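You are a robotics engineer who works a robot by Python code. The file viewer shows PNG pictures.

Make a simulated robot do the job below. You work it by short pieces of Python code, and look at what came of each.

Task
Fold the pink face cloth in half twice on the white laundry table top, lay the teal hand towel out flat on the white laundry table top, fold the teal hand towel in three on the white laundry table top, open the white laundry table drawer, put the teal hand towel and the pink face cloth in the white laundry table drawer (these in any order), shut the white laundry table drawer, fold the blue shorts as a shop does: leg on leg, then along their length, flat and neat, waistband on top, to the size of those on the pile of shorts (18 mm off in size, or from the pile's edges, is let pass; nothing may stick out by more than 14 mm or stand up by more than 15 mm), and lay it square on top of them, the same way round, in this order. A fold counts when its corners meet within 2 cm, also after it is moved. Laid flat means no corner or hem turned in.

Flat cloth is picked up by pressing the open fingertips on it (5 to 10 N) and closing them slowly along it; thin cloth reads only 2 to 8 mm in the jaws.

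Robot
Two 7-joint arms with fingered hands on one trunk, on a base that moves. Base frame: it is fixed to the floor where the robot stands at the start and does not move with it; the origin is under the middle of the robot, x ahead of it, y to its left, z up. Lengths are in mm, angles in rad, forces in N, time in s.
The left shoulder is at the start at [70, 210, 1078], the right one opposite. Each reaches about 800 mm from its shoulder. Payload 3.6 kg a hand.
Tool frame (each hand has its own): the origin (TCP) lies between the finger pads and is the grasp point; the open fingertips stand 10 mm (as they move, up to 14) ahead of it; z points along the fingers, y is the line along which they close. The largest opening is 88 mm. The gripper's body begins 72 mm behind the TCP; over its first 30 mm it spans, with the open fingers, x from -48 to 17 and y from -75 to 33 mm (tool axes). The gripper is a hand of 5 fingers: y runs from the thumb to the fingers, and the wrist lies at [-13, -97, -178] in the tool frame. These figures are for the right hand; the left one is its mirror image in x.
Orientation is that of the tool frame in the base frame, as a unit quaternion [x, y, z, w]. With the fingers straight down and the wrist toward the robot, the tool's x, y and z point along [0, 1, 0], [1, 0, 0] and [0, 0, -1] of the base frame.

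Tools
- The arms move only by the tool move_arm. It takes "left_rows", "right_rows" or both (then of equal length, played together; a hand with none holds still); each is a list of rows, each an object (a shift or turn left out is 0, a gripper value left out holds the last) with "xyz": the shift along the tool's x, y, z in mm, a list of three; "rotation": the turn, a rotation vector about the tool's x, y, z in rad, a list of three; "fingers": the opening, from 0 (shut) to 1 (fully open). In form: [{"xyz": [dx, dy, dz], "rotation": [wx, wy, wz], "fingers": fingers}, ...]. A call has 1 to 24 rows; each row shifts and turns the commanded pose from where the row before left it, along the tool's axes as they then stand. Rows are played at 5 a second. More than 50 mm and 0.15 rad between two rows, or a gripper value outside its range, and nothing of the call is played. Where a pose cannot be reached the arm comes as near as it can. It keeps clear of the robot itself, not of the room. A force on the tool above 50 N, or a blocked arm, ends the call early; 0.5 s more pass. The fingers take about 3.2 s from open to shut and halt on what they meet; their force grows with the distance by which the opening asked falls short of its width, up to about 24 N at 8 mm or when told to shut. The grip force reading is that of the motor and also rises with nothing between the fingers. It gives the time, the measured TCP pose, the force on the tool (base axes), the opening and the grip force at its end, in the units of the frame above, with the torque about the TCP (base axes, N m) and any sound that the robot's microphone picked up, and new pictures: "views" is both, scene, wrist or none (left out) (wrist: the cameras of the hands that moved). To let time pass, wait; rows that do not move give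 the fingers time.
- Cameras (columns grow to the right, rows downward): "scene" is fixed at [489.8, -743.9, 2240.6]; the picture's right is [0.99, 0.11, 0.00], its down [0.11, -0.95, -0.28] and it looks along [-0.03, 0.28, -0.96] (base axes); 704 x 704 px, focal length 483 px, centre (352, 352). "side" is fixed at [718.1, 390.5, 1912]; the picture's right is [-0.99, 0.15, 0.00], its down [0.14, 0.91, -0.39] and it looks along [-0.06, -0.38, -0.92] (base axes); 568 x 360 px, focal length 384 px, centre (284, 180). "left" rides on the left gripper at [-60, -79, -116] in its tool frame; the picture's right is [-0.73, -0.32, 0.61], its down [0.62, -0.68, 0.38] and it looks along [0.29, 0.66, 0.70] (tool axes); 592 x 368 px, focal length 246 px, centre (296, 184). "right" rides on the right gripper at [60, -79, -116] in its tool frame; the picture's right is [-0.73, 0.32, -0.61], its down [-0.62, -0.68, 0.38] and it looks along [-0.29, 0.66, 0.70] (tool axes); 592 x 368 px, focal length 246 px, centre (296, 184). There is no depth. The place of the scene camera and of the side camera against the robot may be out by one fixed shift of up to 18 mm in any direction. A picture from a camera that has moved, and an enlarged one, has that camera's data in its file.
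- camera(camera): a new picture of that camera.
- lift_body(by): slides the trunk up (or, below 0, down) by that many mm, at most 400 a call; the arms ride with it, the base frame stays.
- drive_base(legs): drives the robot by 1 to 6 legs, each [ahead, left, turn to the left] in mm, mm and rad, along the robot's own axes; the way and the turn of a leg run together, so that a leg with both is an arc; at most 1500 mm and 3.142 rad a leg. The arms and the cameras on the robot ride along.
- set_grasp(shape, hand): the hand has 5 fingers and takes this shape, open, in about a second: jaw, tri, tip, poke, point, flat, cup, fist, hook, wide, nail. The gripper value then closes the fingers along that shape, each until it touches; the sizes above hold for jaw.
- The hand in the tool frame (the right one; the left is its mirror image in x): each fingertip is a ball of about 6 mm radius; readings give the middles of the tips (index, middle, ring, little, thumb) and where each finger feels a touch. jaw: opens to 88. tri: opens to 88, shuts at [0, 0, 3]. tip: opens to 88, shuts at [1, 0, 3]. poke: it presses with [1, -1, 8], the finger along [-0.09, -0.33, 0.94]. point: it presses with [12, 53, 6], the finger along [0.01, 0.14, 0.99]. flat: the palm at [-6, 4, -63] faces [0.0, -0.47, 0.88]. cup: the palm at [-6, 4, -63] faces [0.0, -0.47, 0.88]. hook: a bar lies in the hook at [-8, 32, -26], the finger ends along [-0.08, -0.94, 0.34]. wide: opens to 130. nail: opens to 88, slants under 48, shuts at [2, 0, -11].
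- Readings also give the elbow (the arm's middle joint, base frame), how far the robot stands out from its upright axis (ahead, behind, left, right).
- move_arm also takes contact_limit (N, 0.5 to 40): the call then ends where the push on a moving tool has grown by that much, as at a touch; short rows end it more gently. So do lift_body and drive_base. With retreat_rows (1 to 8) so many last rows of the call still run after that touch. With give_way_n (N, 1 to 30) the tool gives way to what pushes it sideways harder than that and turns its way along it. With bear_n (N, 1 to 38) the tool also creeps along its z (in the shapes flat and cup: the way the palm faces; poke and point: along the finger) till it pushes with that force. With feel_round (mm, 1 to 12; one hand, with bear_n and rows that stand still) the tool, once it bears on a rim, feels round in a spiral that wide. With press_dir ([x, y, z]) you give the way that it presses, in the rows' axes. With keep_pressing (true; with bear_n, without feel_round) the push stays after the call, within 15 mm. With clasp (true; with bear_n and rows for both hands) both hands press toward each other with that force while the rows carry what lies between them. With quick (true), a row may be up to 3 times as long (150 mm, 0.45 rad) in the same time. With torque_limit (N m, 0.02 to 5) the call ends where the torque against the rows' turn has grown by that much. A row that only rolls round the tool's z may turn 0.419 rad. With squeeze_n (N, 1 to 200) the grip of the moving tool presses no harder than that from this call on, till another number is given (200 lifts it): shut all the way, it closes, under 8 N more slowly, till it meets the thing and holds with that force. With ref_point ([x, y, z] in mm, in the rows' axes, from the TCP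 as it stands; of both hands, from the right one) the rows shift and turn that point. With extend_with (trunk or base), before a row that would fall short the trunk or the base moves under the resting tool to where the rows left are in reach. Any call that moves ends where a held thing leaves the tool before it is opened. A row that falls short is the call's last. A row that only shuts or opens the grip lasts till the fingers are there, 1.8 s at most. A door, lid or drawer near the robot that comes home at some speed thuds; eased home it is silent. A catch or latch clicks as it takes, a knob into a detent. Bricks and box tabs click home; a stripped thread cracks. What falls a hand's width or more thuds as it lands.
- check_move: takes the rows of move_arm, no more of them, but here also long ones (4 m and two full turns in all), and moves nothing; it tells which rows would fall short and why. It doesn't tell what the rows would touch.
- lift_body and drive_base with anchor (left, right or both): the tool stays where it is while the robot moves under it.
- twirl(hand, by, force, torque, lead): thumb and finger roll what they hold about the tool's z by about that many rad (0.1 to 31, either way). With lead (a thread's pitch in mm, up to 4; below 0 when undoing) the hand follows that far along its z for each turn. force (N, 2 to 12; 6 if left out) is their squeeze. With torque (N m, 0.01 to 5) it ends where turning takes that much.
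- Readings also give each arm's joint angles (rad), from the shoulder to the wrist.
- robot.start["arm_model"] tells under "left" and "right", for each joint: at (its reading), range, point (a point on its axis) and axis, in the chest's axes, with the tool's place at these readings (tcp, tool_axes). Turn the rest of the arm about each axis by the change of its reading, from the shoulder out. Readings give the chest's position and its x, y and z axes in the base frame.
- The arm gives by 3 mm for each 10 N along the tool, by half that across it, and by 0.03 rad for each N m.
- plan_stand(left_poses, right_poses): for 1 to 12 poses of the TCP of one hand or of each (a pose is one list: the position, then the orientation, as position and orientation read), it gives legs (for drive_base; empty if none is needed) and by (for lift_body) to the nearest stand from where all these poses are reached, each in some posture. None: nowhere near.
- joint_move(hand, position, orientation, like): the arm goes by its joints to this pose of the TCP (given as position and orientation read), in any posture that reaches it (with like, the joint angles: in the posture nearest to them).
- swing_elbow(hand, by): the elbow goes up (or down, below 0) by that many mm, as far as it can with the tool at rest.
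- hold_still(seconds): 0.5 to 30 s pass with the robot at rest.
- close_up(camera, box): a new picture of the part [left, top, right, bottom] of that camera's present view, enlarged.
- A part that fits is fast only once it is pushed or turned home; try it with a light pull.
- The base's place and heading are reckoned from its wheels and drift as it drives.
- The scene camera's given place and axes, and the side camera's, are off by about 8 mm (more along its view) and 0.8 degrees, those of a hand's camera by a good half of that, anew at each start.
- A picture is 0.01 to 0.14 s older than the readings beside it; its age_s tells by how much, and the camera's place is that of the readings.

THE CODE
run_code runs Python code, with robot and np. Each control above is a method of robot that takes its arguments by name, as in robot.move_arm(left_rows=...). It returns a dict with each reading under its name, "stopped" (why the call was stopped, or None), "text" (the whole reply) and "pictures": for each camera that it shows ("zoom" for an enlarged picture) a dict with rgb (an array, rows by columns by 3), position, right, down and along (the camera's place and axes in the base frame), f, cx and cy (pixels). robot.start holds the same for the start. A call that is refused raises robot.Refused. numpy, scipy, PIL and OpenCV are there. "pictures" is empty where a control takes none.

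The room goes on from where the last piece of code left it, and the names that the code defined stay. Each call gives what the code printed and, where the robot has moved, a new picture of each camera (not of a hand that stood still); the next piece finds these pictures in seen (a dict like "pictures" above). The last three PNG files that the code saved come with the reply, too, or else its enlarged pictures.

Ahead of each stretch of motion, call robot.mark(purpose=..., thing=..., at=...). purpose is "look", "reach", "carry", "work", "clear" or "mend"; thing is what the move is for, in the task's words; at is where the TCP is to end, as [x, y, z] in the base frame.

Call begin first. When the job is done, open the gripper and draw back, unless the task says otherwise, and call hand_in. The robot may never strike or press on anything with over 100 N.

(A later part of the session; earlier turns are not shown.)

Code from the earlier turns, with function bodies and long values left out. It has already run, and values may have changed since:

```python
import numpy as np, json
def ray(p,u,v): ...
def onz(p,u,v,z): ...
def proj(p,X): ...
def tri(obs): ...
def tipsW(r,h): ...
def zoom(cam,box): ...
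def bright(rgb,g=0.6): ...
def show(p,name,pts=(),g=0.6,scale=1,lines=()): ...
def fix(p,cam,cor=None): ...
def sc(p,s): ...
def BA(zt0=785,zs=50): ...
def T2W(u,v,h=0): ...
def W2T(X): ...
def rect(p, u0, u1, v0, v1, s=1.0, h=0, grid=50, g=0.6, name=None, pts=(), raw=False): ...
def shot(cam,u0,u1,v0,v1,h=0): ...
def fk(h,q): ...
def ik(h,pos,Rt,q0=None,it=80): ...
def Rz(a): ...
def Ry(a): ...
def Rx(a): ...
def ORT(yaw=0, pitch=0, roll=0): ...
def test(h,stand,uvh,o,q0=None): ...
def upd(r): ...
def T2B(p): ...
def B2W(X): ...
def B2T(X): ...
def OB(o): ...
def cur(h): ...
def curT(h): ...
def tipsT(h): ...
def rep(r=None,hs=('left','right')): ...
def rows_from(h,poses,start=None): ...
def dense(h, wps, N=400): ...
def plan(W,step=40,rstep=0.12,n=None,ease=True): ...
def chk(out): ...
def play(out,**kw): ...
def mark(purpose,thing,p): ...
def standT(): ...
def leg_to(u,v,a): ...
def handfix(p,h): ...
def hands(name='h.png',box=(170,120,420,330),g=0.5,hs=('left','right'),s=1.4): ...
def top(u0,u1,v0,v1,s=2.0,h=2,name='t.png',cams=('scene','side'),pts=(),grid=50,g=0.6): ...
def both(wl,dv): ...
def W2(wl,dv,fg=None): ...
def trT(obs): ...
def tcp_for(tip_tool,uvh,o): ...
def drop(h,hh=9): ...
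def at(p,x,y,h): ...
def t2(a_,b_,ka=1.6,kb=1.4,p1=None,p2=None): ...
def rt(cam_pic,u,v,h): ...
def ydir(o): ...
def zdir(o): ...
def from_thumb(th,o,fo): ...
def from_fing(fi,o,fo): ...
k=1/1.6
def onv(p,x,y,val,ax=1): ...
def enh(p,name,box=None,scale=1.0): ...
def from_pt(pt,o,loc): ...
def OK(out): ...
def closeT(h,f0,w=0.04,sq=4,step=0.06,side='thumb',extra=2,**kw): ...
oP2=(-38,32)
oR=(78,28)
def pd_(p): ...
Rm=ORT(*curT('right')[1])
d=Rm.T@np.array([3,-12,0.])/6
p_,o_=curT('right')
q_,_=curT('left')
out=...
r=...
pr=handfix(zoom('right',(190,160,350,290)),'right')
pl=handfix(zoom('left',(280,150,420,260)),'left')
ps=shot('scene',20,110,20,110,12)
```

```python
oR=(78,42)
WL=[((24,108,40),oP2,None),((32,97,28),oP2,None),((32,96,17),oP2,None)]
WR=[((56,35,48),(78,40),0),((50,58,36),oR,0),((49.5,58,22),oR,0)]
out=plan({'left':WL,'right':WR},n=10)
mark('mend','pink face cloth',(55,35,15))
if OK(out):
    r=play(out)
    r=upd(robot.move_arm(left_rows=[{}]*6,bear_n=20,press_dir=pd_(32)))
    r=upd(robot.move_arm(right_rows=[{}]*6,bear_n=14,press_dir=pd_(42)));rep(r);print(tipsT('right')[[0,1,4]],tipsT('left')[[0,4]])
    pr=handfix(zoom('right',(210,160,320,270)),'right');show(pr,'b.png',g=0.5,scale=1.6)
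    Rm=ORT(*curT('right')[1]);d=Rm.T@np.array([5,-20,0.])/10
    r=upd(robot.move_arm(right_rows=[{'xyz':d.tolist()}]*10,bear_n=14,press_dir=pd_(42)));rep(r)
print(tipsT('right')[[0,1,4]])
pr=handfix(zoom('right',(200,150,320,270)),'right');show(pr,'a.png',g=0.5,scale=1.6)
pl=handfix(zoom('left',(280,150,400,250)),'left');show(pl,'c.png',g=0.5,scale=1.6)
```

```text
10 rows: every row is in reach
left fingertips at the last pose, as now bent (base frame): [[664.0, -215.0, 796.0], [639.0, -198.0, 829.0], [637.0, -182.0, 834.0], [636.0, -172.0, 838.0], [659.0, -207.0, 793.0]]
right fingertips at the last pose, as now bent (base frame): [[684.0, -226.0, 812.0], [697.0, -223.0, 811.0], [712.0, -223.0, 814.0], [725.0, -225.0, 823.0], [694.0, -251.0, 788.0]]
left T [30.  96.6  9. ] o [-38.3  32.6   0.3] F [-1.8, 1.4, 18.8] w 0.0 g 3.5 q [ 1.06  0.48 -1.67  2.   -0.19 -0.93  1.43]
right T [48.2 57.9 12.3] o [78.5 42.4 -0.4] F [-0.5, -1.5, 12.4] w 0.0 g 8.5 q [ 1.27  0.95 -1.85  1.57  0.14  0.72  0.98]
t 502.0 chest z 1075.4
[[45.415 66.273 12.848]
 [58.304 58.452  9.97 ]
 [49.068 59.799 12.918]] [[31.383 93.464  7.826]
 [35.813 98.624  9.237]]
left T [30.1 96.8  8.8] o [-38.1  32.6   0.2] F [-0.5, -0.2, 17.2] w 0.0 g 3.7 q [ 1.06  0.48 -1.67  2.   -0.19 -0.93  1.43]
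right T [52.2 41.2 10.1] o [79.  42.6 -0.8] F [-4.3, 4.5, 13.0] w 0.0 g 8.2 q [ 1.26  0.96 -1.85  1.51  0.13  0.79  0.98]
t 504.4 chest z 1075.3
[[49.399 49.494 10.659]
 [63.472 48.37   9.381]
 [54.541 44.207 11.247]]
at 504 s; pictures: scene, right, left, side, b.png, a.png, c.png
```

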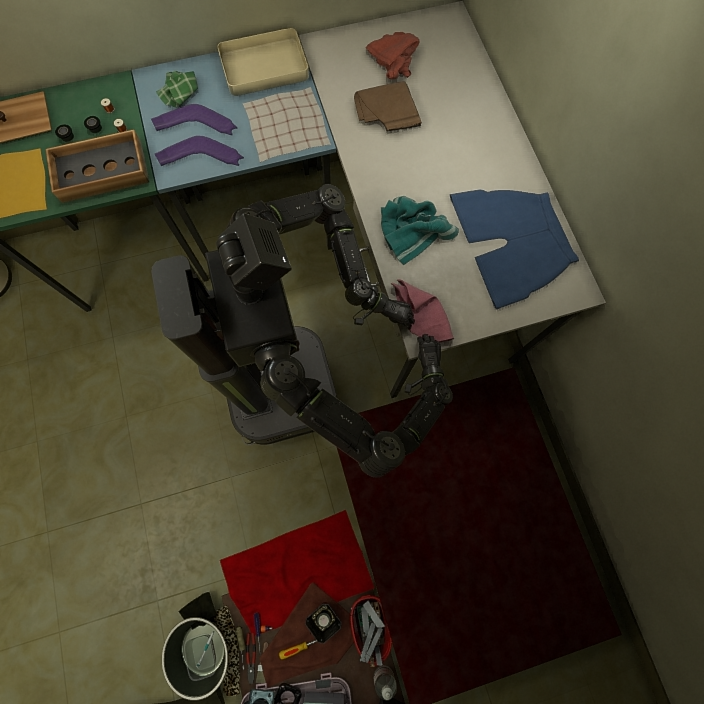

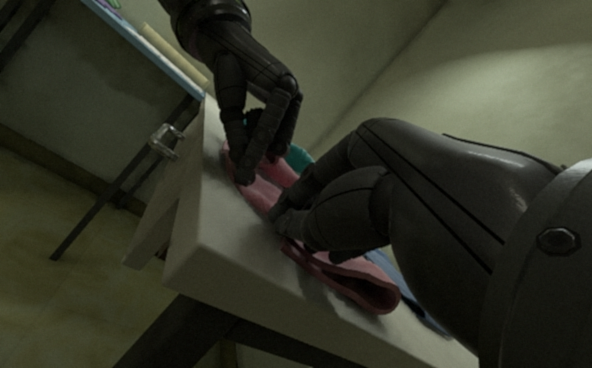

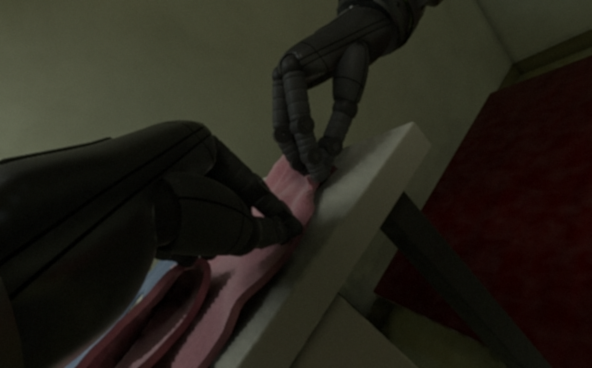

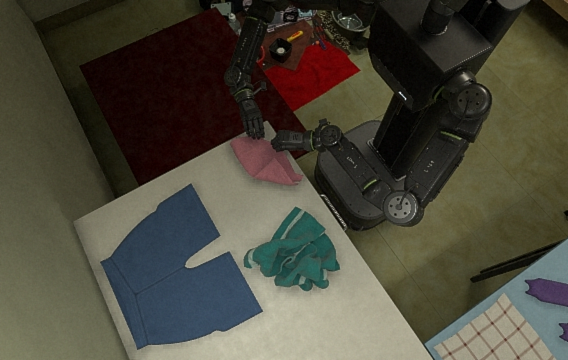

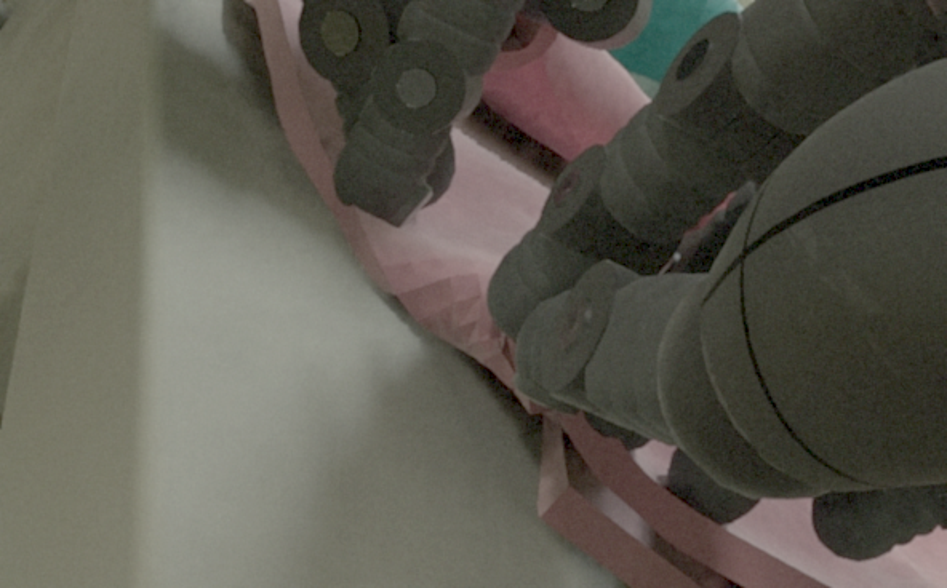

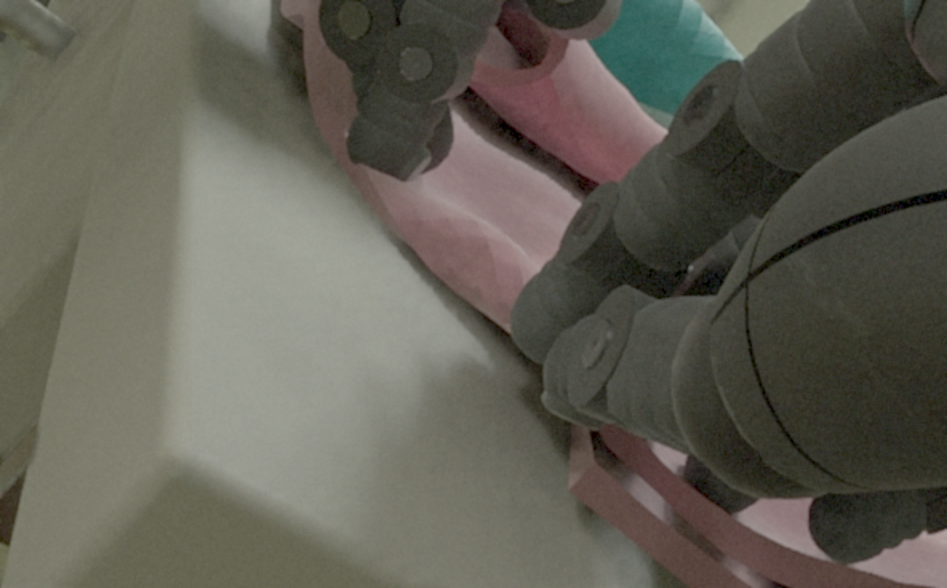

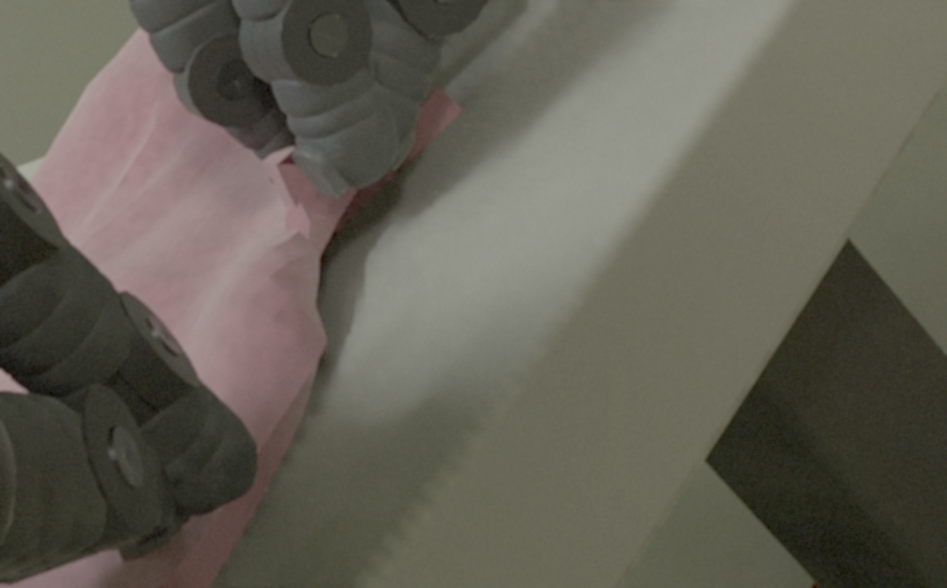

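```python
Rm=ORT(*curT('right')[1]);d=Rm.T@np.array([0,-11,0.])/6
mark('mend','pink face cloth',(52,30,10))
r=upd(robot.move_arm(right_rows=[{'xyz':d.tolist()}]*6,bear_n=15,press_dir=pd_(42)));rep(r)
print(tipsT('right')[[0,1,4]])
pr=handfix(zoom('right',(200,150,320,270)),'right');show(pr,'a.png',g=0.5,scale=1.6)
pl=handfix(zoom('left',(280,150,400,250)),'left');show(pl,'c.png',g=0.5,scale=1.6)
```

```text
left T [30.4 96.6  8.7] o [-38.3  32.7   0.1] F [0.6, -1.4, 17.0] w 0.0 g 4.8 q [ 1.06  0.48 -1.67  2.   -0.19 -0.93  1.43]
right T [52.3 31.   8.8] o [79.1 42.7 -0.7] F [-4.9, 6.7, 13.5] w 0.0 g 7.9 q [ 1.26  0.97 -1.85  1.49  0.12  0.82  0.98]
t 506.1 chest z 1075.3
[[49.469 39.363  9.378]
 [64.143 40.335 10.2  ]
 [54.976 32.777  9.652]]
at 506 s; pictures: scene, right, side, a.png, c.png
```

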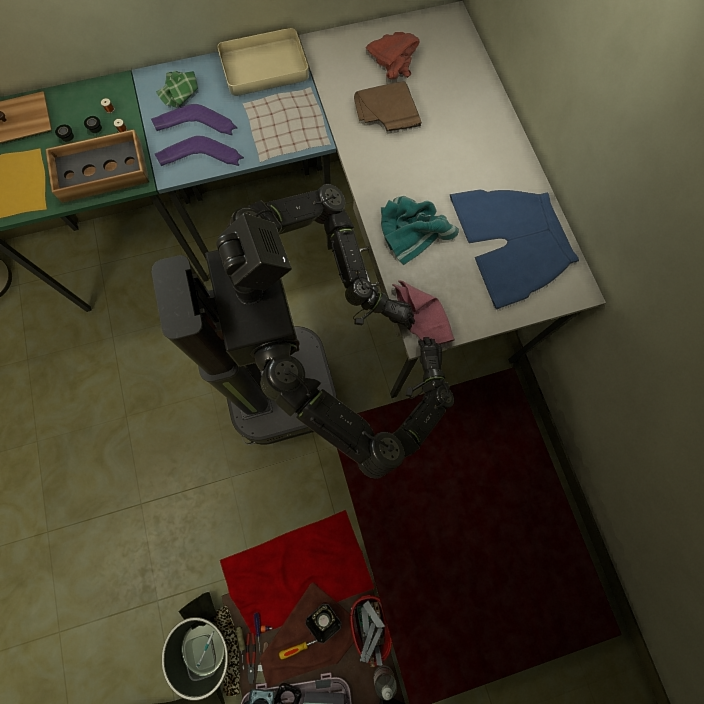

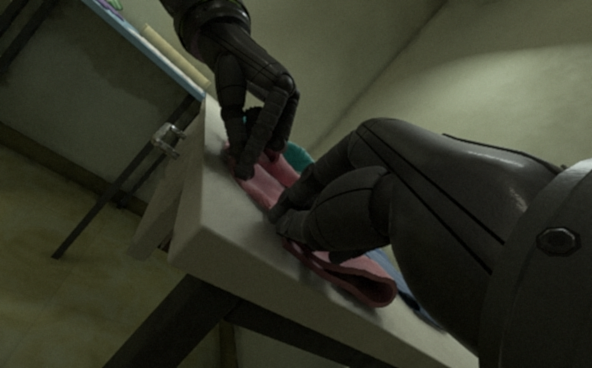

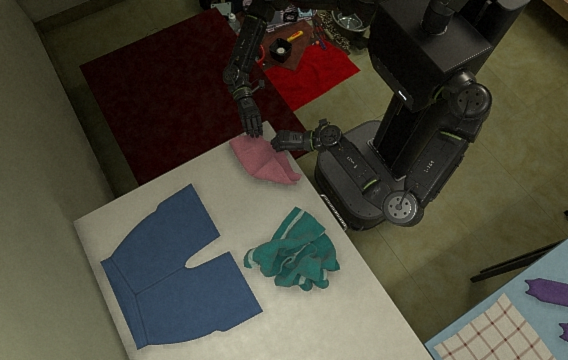

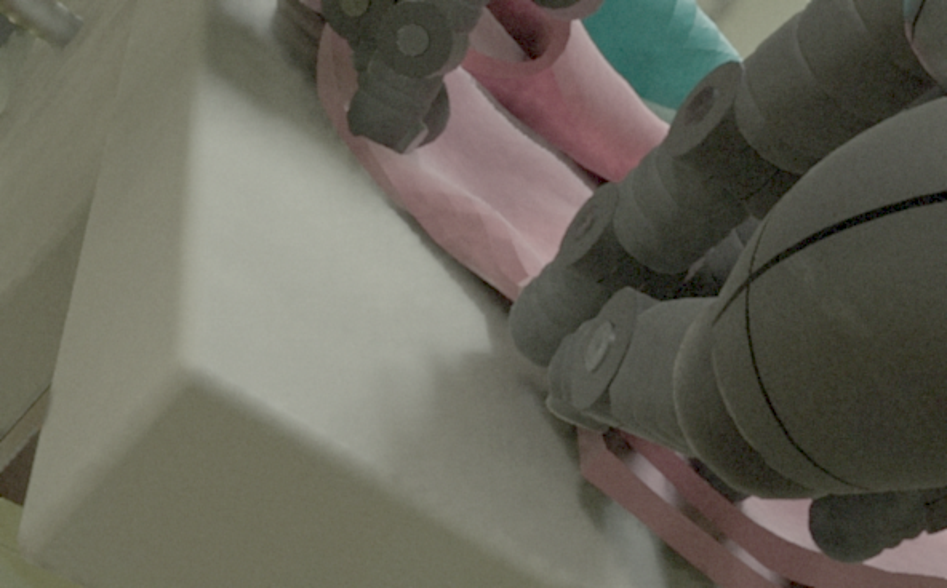

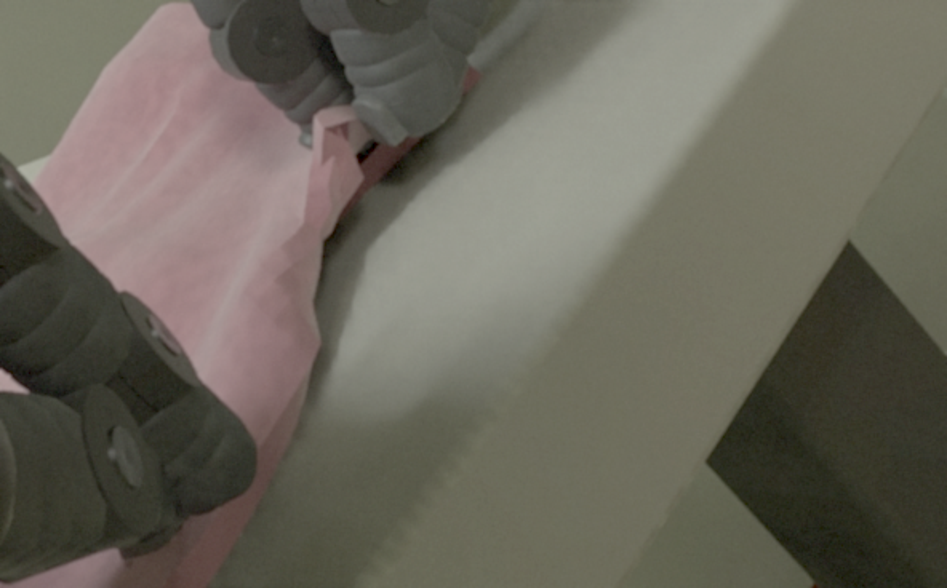

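```python
p_,o_=curT('right');q_,_=curT('left')
out=plan({'right':[(p_+[0,6,3],oR,0),(p_+[0,6,22],oR,0.2),(p_+[0,-15,42],(78,40),0.25),(p_+[5,-40,50],(78,40),0.25)],
          'left':[(q_+[0,0,0],oP2,None),(q_+[0,0,4],oP2,None),(q_+[0,0,22],oP2,None),(q_+[-12,30,48],oP2,None)]},step=16)
mark('clear','pink face cloth',p_+[5,-40,50])
if OK(out):
    r=play(out);rep(r)
top(-40,200,-20,300,s=2.3,h=8,name='t.png')
pr=handfix(zoom('right',(170,150,350,290)),'right');show(pr,'a.png',g=0.5,scale=1.6)
pl=handfix(zoom('left',(280,150,420,260)),'left');show(pl,'c.png',g=0.5,scale=1.6)
```

```text
9 rows: every row is in reach
left fingertips at the last pose, as now bent (base frame): [[641.0, -190.0, 828.0], [615.0, -174.0, 868.0], [613.0, -159.0, 871.0], [613.0, -149.0, 875.0], [643.0, -183.0, 830.0]]
right fingertips at the last pose, as now bent (base frame): [[722.0, -294.0, 833.0], [736.0, -287.0, 832.0], [752.0, -291.0, 834.0], [765.0, -300.0, 840.0], [730.0, -297.0, 833.0]]
left T [ 20.4 126.3  50.1] o [-37.7  31.3  -0. ] F [0.7, 0.9, 1.2] w 0.0 g 3.2 q [ 1.14  0.59 -1.65  2.18 -0.06 -1.    1.38]
right T [ 59.3 -12.3  52.5] o [77.1 39.4  0.7] F [-0.1, 1.3, -1.1] w 21.6 g 0.1 q [ 1.43  1.08 -1.9   1.54  0.02  0.85  1.17]
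t 508.5 chest z 1074.8
at 509 s; pictures: scene, right, left, side, t.png, a.png, c.png
```

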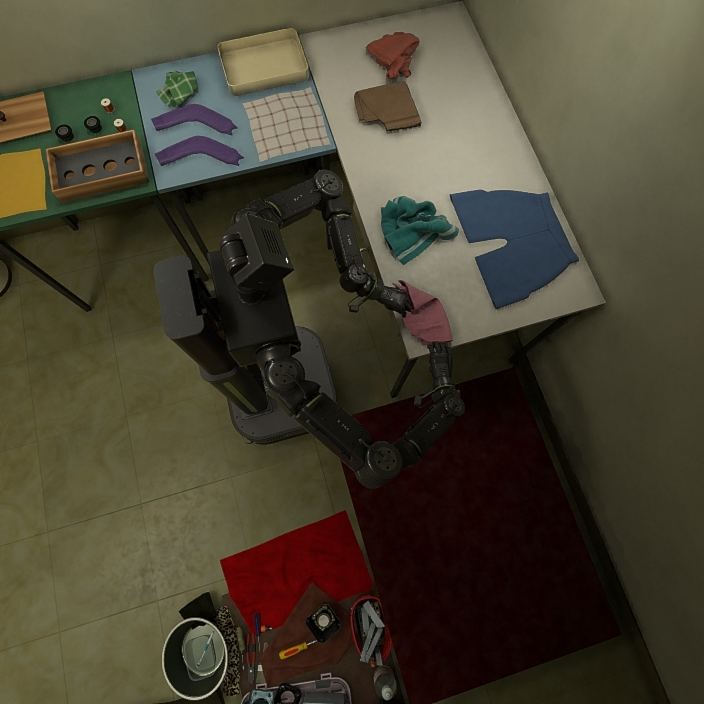

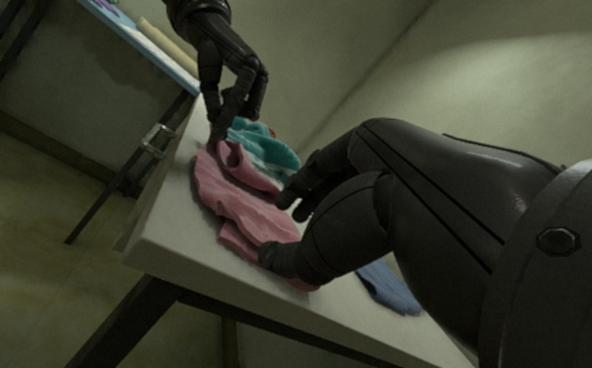

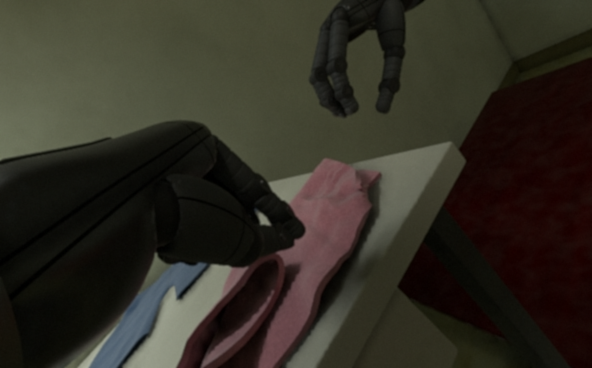

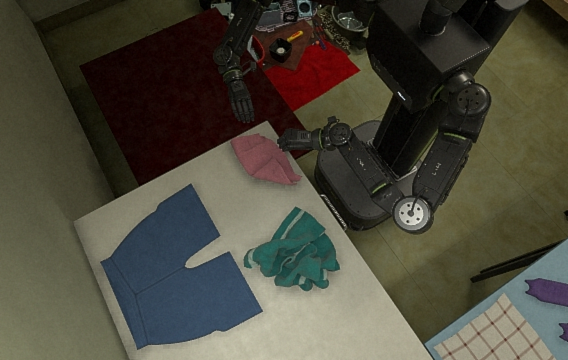

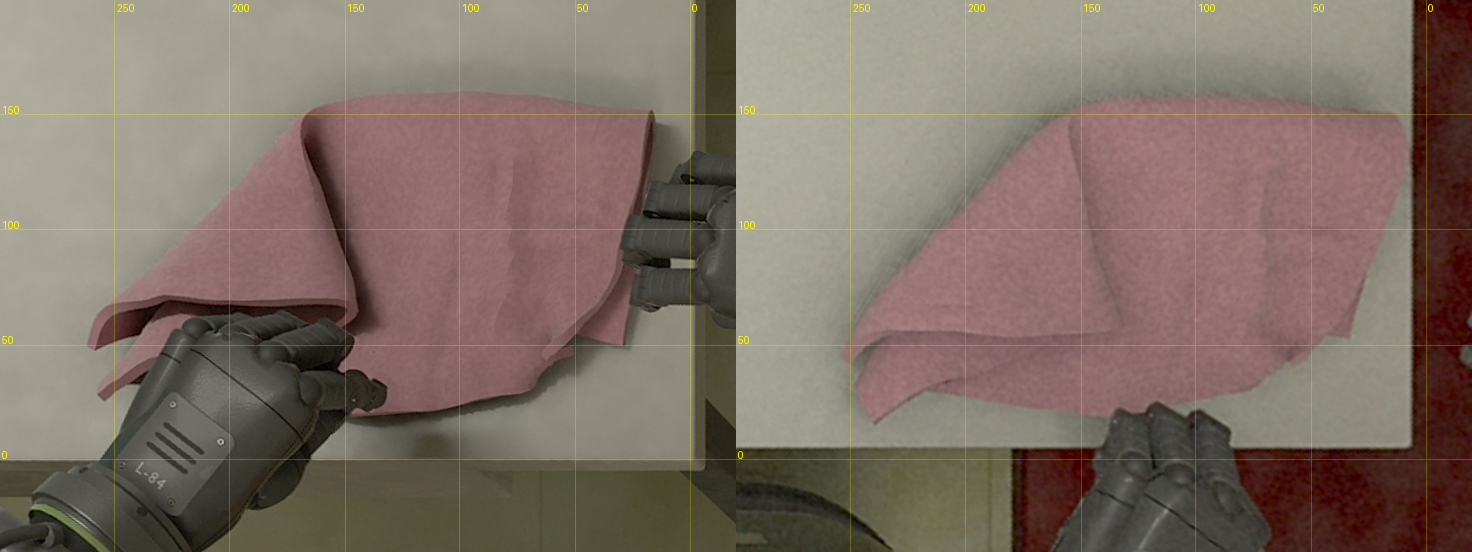

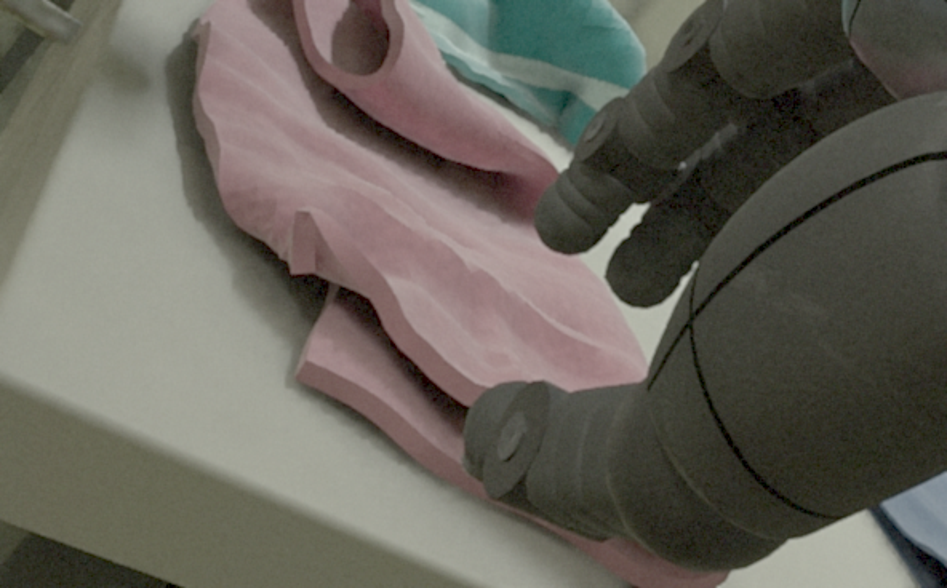

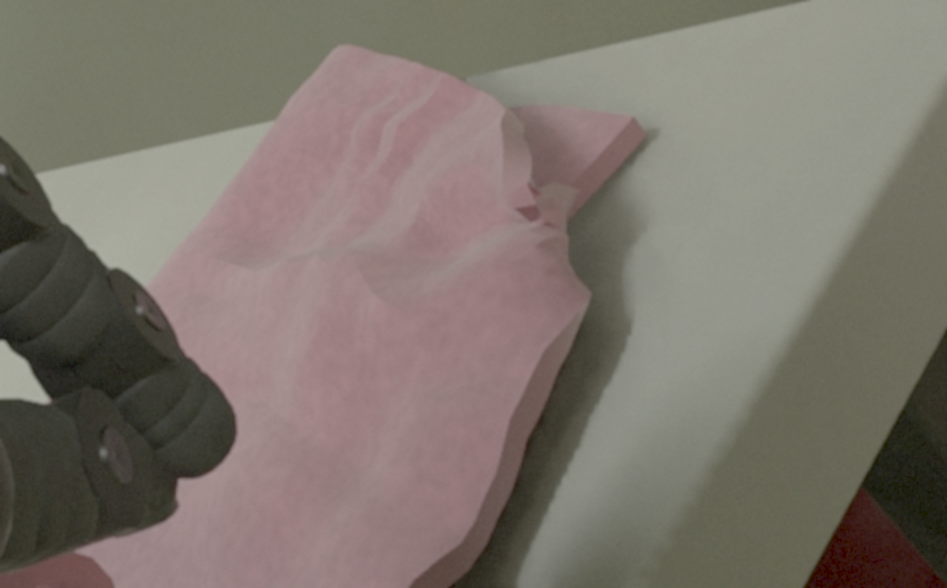

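```python
mark('mend','pink face cloth',(31,112,14))
r=upd(robot.set_grasp(shape='jaw',hand='left'))
oP3=(-22,22);oR=(38,50)
WL=[((24,120,60),(-32,27),0),((30,112,52),oP3,0),((31,110,36),oP3,0),((31,110,20),oP3,0)]
WR=[((45,-8,50),(66,42),0.3),((25,5,44),(52,47),0.3),((16,22,36),oR,0.3),((20,34,30),oR,0.3)]
out=plan({'left':WL,'right':WR},n=17)
if OK(out):
    r=play(out)
    r=upd(robot.move_arm(left_rows=[{}]*6,bear_n=20,press_dir=pd_(22)));rep(r)
print(tipsT('left'),tipsT('right'))
pr=handfix(zoom('right',(220,160,350,270)),'right');show(pr,'a.png',g=0.42,scale=1.8)
pl=handfix(zoom('left',(280,140,420,260)),'left');show(pl,'c.png',g=0.45,scale=1.6)
```

```text
17 rows: every row is in reach
left fingertips at the last pose, as now bent (base frame): [[698.0, -204.0, 813.0], [697.0, -189.0, 813.0], [696.0, -175.0, 816.0], [688.0, -162.0, 829.0], [611.0, -198.0, 780.0]]
right fingertips at the last pose, as now bent (base frame): [[676.0, -259.0, 821.0], [689.0, -265.0, 821.0], [700.0, -274.0, 823.0], [708.0, -286.0, 831.0], [670.0, -280.0, 795.0]]
left T [ 29.6 110.   11.1] o [-21.9  22.3   0. ] F [-2.0, -0.1, 17.6] w 0.0 g 4.0 q [ 1.09  0.38 -1.64  2.02  0.05 -1.32  1.44]
right T [19.3 34.7 30.1] o [38.1 50.2 -0. ] F [0.5, -0.7, -1.4] w 25.2 g 0.1 q [ 0.43  1.18 -1.11  2.13  1.75  0.36 -0.8 ]
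t 515.0 chest z 1075.9
[[ 30.862 102.348   7.795]
 [ 35.666 117.231   8.639]
 [ 37.411 132.16   10.906]
 [ 38.345 144.504  20.287]
 [ 28.914 112.081   9.992]] [[27.767 47.525 43.217]
 [36.219 36.615 42.504]
 [43.676 24.546 44.99 ]
 [46.045 10.142 51.879]
 [10.841 27.135 13.514]]
at 515 s; pictures: scene, right, left, side, a.png, c.png
```

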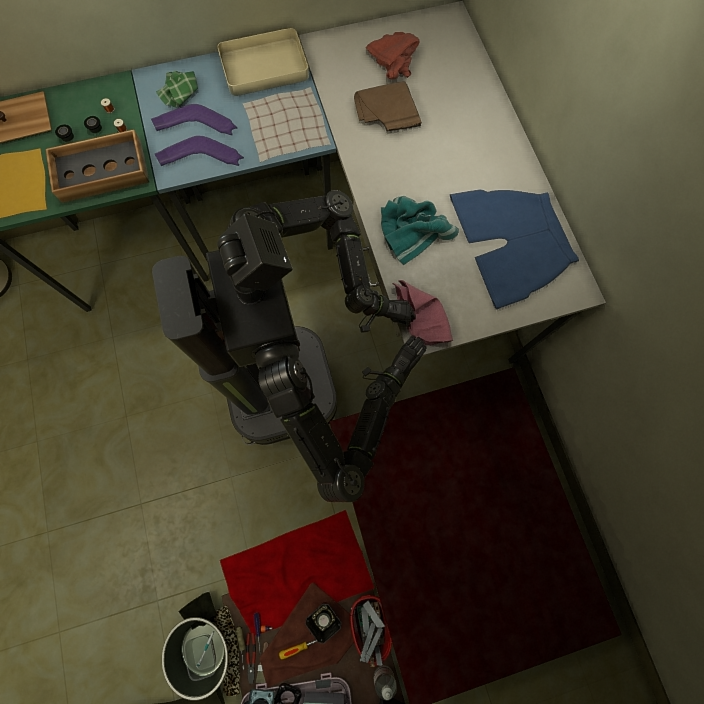

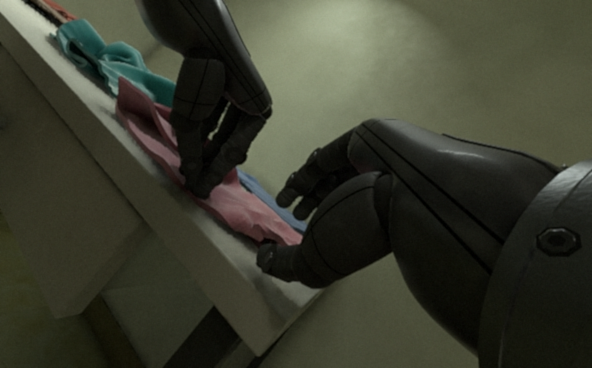

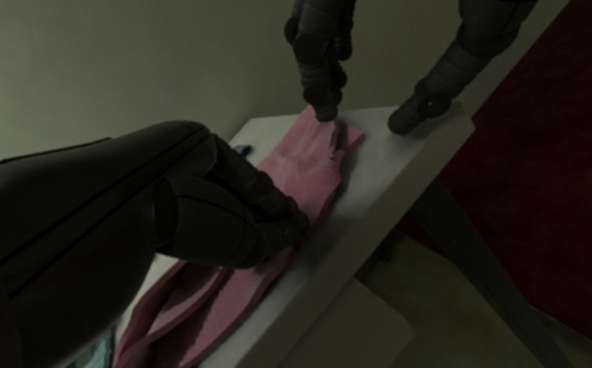

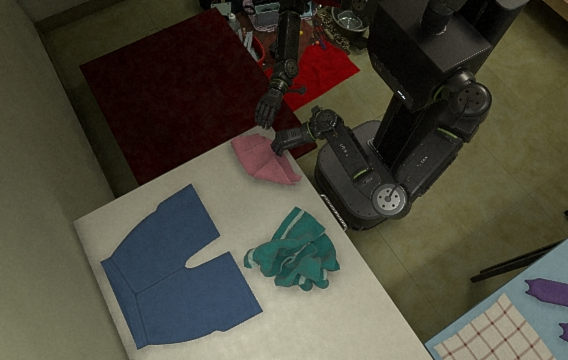

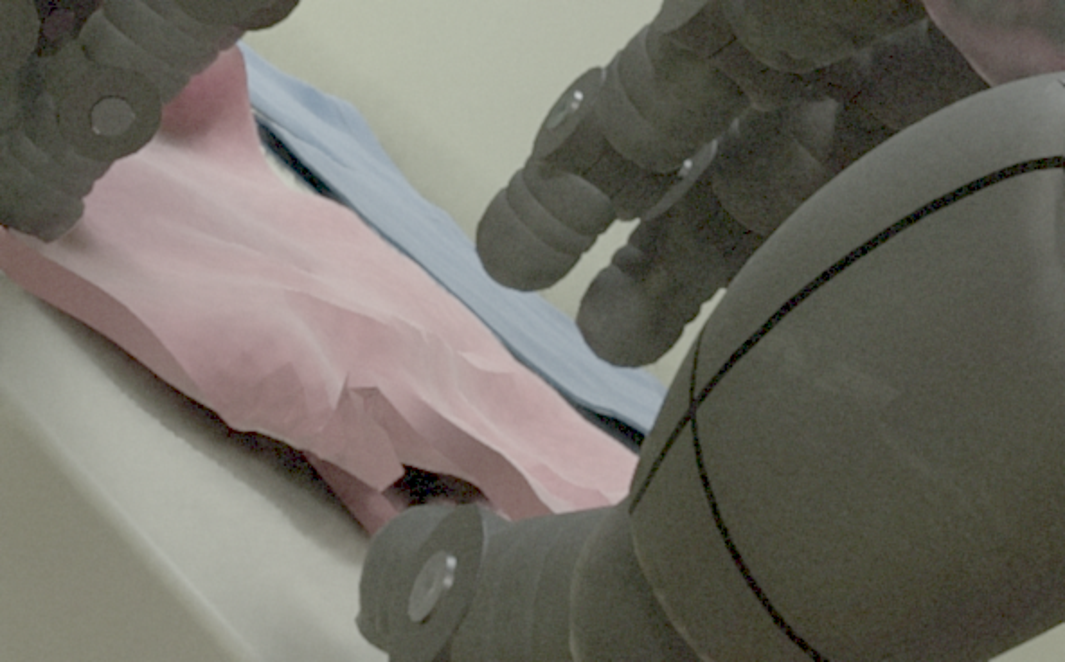

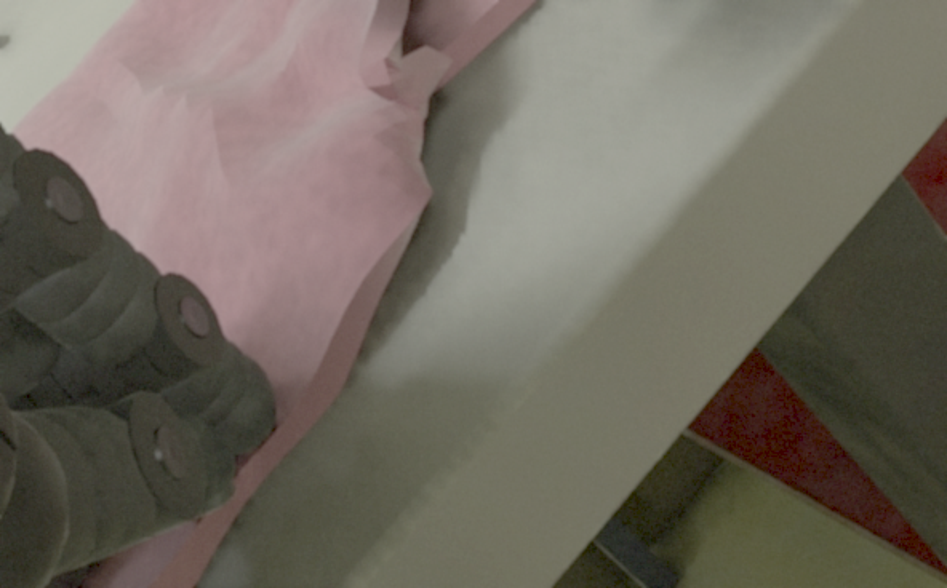

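```python
oR=(52,50)
WR=[(from_thumb(p,oR,0.3),oR,0.3) for p in [(36,24,15),(53,38,12.5),(59,48,13),(62,54,22),(62,58,36)]]
out=plan({'right':WR},step=9)
mark('mend','pink face cloth',WR[-1][0])
if OK(out):
    r=play(out);rep(r)
print(tipsT('right')[[0,1,4]])
pr=handfix(zoom('right',(190,180,320,300)),'right');show(pr,'a.png',g=0.38,scale=1.8)
pl=handfix(zoom('left',(280,110,400,220)),'left');show(pl,'c.png',g=0.42,scale=1.6)
```

```text
12 rows: every row is in reach
right fingertips at the last pose, as now bent (base frame): [[707.0, -209.0, 845.0], [720.0, -213.0, 845.0], [733.0, -218.0, 847.0], [744.0, -228.0, 855.0], [704.0, -235.0, 816.0]]
left T [ 29.7 109.9  11. ] o [-22.   22.3   0.1] F [-1.8, -0.5, 17.3] w 0.0 g 4.2 q [ 1.09  0.37 -1.64  2.02  0.04 -1.32  1.44]
right T [69.6 66.2 51.9] o [51.8 49.9  0.2] F [0.1, 0.3, -1.0] w 25.5 g 0.0 q [ 0.86  1.07 -1.37  1.9   0.85  0.24  0.25]
t 518.4 chest z 1075.8
[[74.818 80.711 64.936]
 [85.636 72.146 64.188]
 [63.102 56.752 35.385]]
at 518 s; pictures: scene, right, side, a.png, c.png
```

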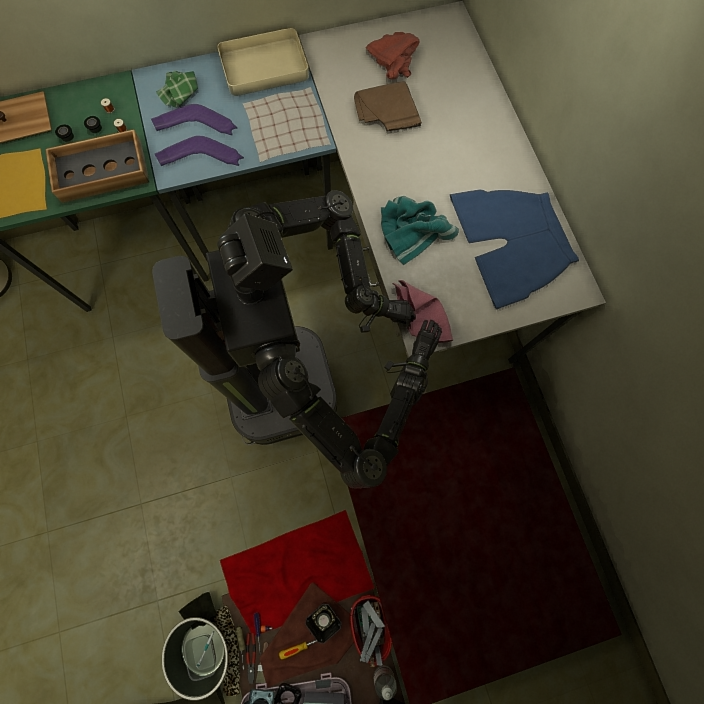

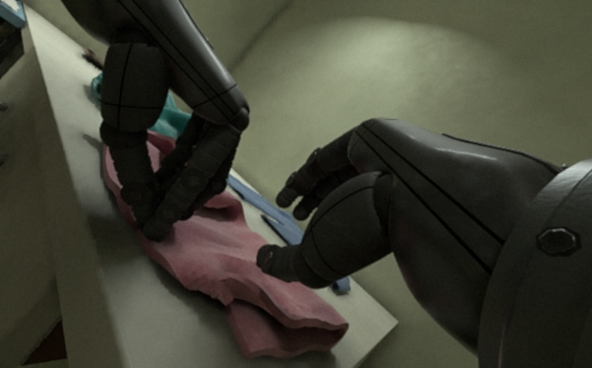

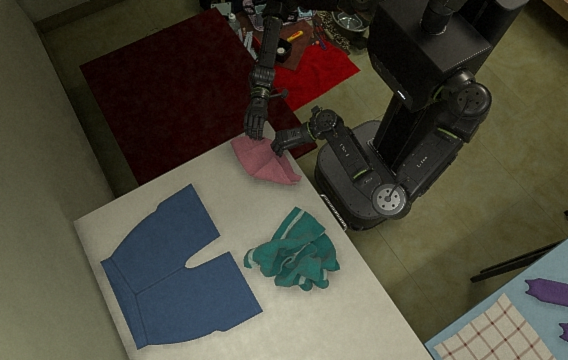

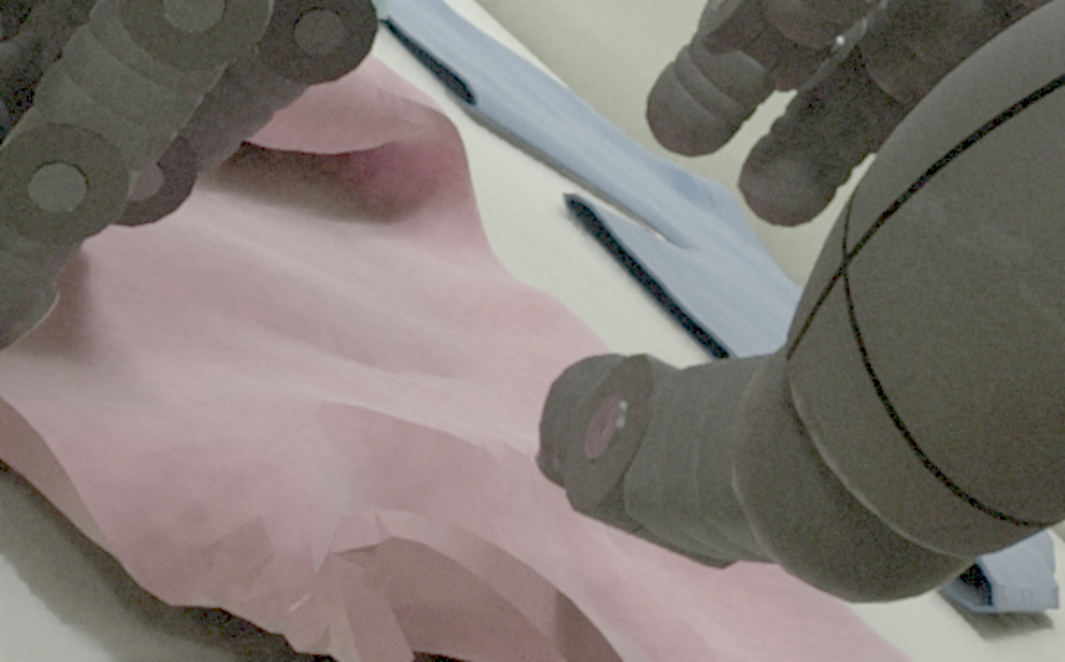

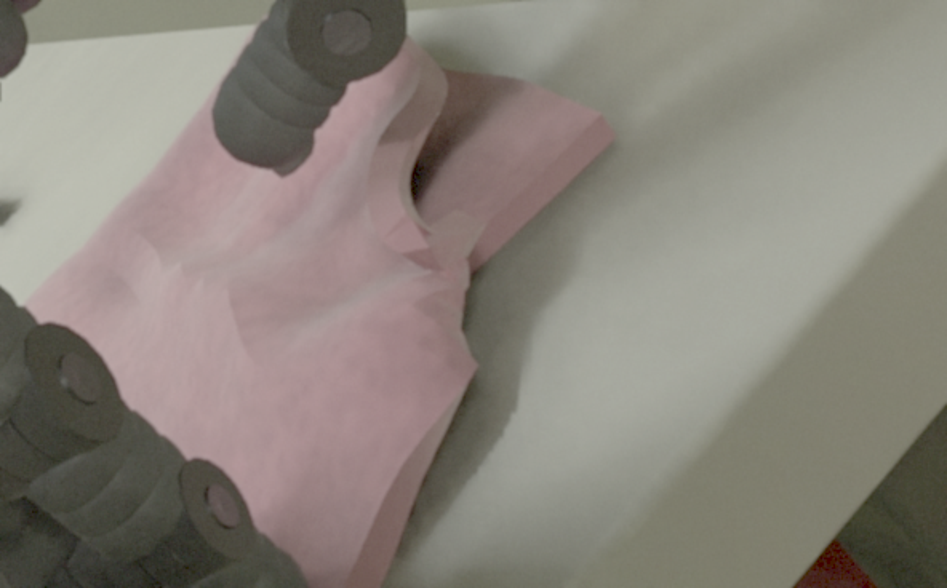

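```python
oR=(66,8);fi=np.array([80,68,17.5])
WR=[((70,54,50),(58,32),0.36),(from_fing(fi+[0,0,16],oR,0.36),oR,0.36),(from_fing(fi,oR,0.36),oR,0.36)]
out=plan({'right':WR},step=14,rstep=.11)
mark('mend','pink face cloth',WR[-1][0])
if OK(out):
    r=play(out);rep(r)
print(tipsT('right'))
pr=handfix(zoom('right',(190,160,340,300)),'right');show(pr,'a.png',g=0.45,scale=1.6)
pl=handfix(zoom('left',(260,100,400,220)),'left');show(pl,'c.png',g=0.45,scale=1.6)
```

```text
11 rows: every row is in reach
right fingertips at the last pose, as now bent (base frame): [[711.0, -221.0, 797.0], [725.0, -222.0, 797.0], [739.0, -221.0, 801.0], [752.0, -222.0, 811.0], [716.0, -260.0, 793.0]]
left T [ 29.7 110.   11. ] o [-21.9  22.3   0. ] F [-1.9, -0.4, 17.1] w 0.0 g 4.3 q [ 1.09  0.37 -1.64  2.02  0.04 -1.33  1.44]
right T [71.3 47.4 17.3] o [65.9  8.1 -0. ] F [0.1, -0.4, 0.2] w 30.6 g 0.1 q [ 1.96  0.67 -2.54  1.76 -0.07  0.24  1.66]
t 521.1 chest z 1075.7
[[ 76.269  69.496  17.249]
 [ 89.008  64.422  17.437]
 [101.081  56.886  20.396]
 [112.729  52.809  30.752]
 [ 62.144  27.708  12.075]]
at 521 s; pictures: scene, right, side, a.png, c.png
```

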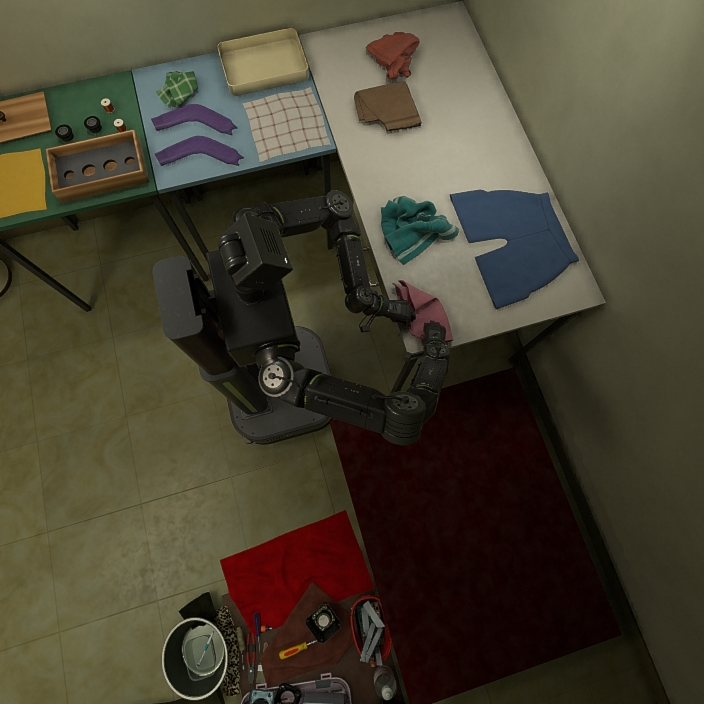

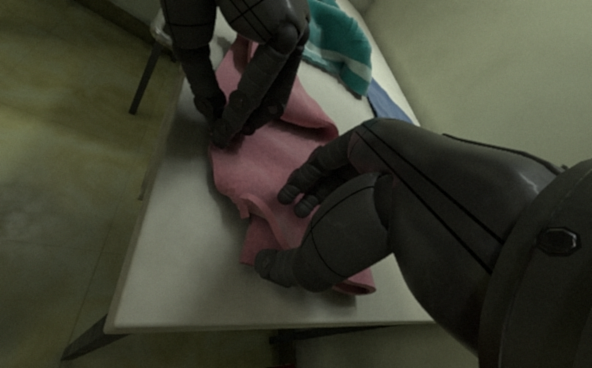

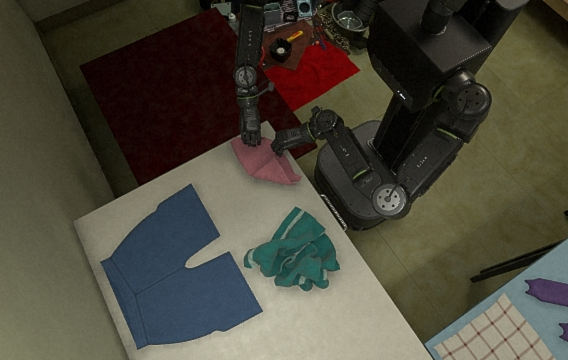

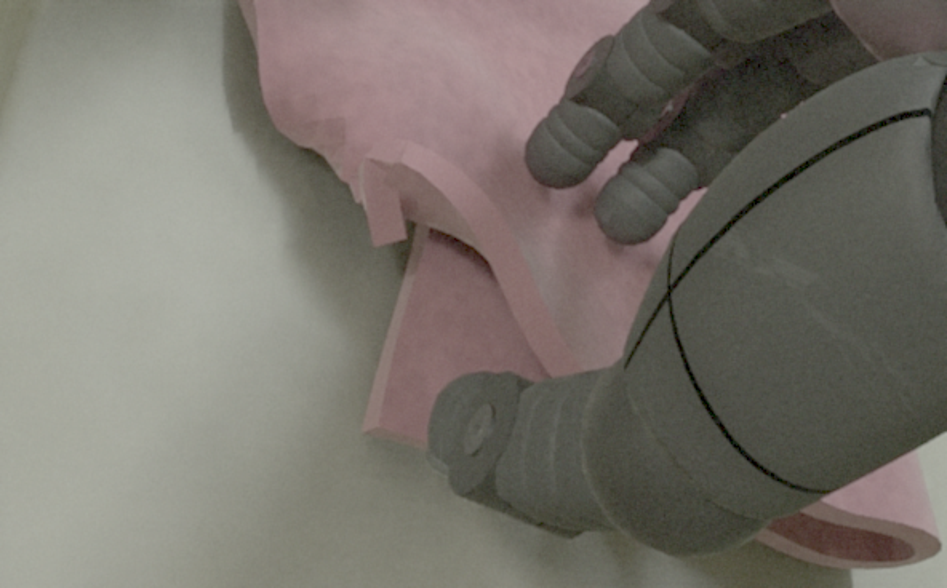

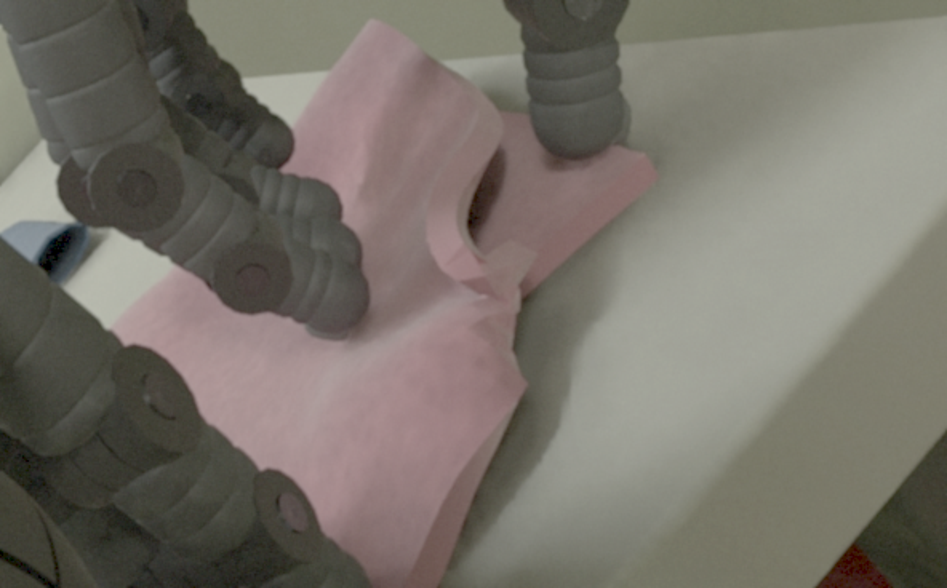

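```python
rep()
mark('mend','pink face cloth',(72,72,55))
r=closeT('right',0.36,sq=5,side='finger',extra=3);rep(r);print(tipsT('right')[[0,1,4]])
pl=handfix(zoom('left',(260,100,400,220)),'left');show(pl,'b.png',g=0.45,scale=1.6)
out=plan({'right':[((76,64,34),(66,22),None),((72,70,52),(66,42),None)]},step=12,rstep=.09)
if OK(out):
    r=play(out,contact_limit=4);rep(r)
print(tipsT('right')[[0,1,4]])
pr=handfix(zoom('right',(170,180,320,320)),'right');show(pr,'a.png',g=0.38,scale=1.8)
pl=handfix(zoom('left',(240,60,380,200)),'left');show(pl,'c.png',g=0.42,scale=1.8)
```

```text
left T [ 29.7 110.   11. ] o [-21.9  22.3   0. ] F [-1.9, -0.4, 17.1] w 0.0 g 4.3 q [ 1.09  0.37 -1.64  2.02  0.04 -1.33  1.44]
right T [71.3 47.4 17.3] o [65.9  8.1 -0. ] F [0.1, -0.4, 0.2] w 30.6 g 0.1 q [ 1.96  0.67 -2.54  1.76 -0.07  0.24  1.66]
t 521.1 chest z 1075.7
left T [ 29.7 110.   11. ] o [-21.9  22.3   0. ] F [-1.9, -0.8, 17.0] w 0.0 g 3.7 q [ 1.09  0.37 -1.64  2.02  0.04 -1.33  1.44]
right T [76.8 60.3 19.6] o [65.7  8.1 -0. ] F [0.3, -0.3, 0.8] w 9.3 g 4.9 q [ 1.96  0.63 -2.52  1.74 -0.06  0.23  1.68]
t 523.8 chest z 1075.7
[[75.766 71.112 17.509]
 [89.258 66.49  17.398]
 [73.875 55.475 17.378]]
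9 rows: every row is in reach
right fingertips at the last pose, as now bent (base frame): [[703.0, -211.0, 836.0], [717.0, -211.0, 836.0], [731.0, -216.0, 836.0], [744.0, -221.0, 845.0], [707.0, -224.0, 827.0]]
left T [ 29.7 110.   11. ] o [-22.   22.3   0.1] F [-2.1, -0.2, 17.2] w 0.0 g 3.6 q [ 1.09  0.38 -1.64  2.02  0.04 -1.33  1.44]
right T [72.2 69.4 52.3] o [66.4 41.9 -0.3] F [0.3, 0.4, -1.9] w 7.5 g 4.9 q [ 1.23  1.02 -1.69  1.75  0.12  0.4   1.08]
t 526.3 chest z 1075.7
[[70.662 78.872 55.182]
 [83.652 73.136 55.233]
 [71.462 66.008 47.741]]
at 526 s; pictures: scene, right, side, b.png, a.png, c.png
```

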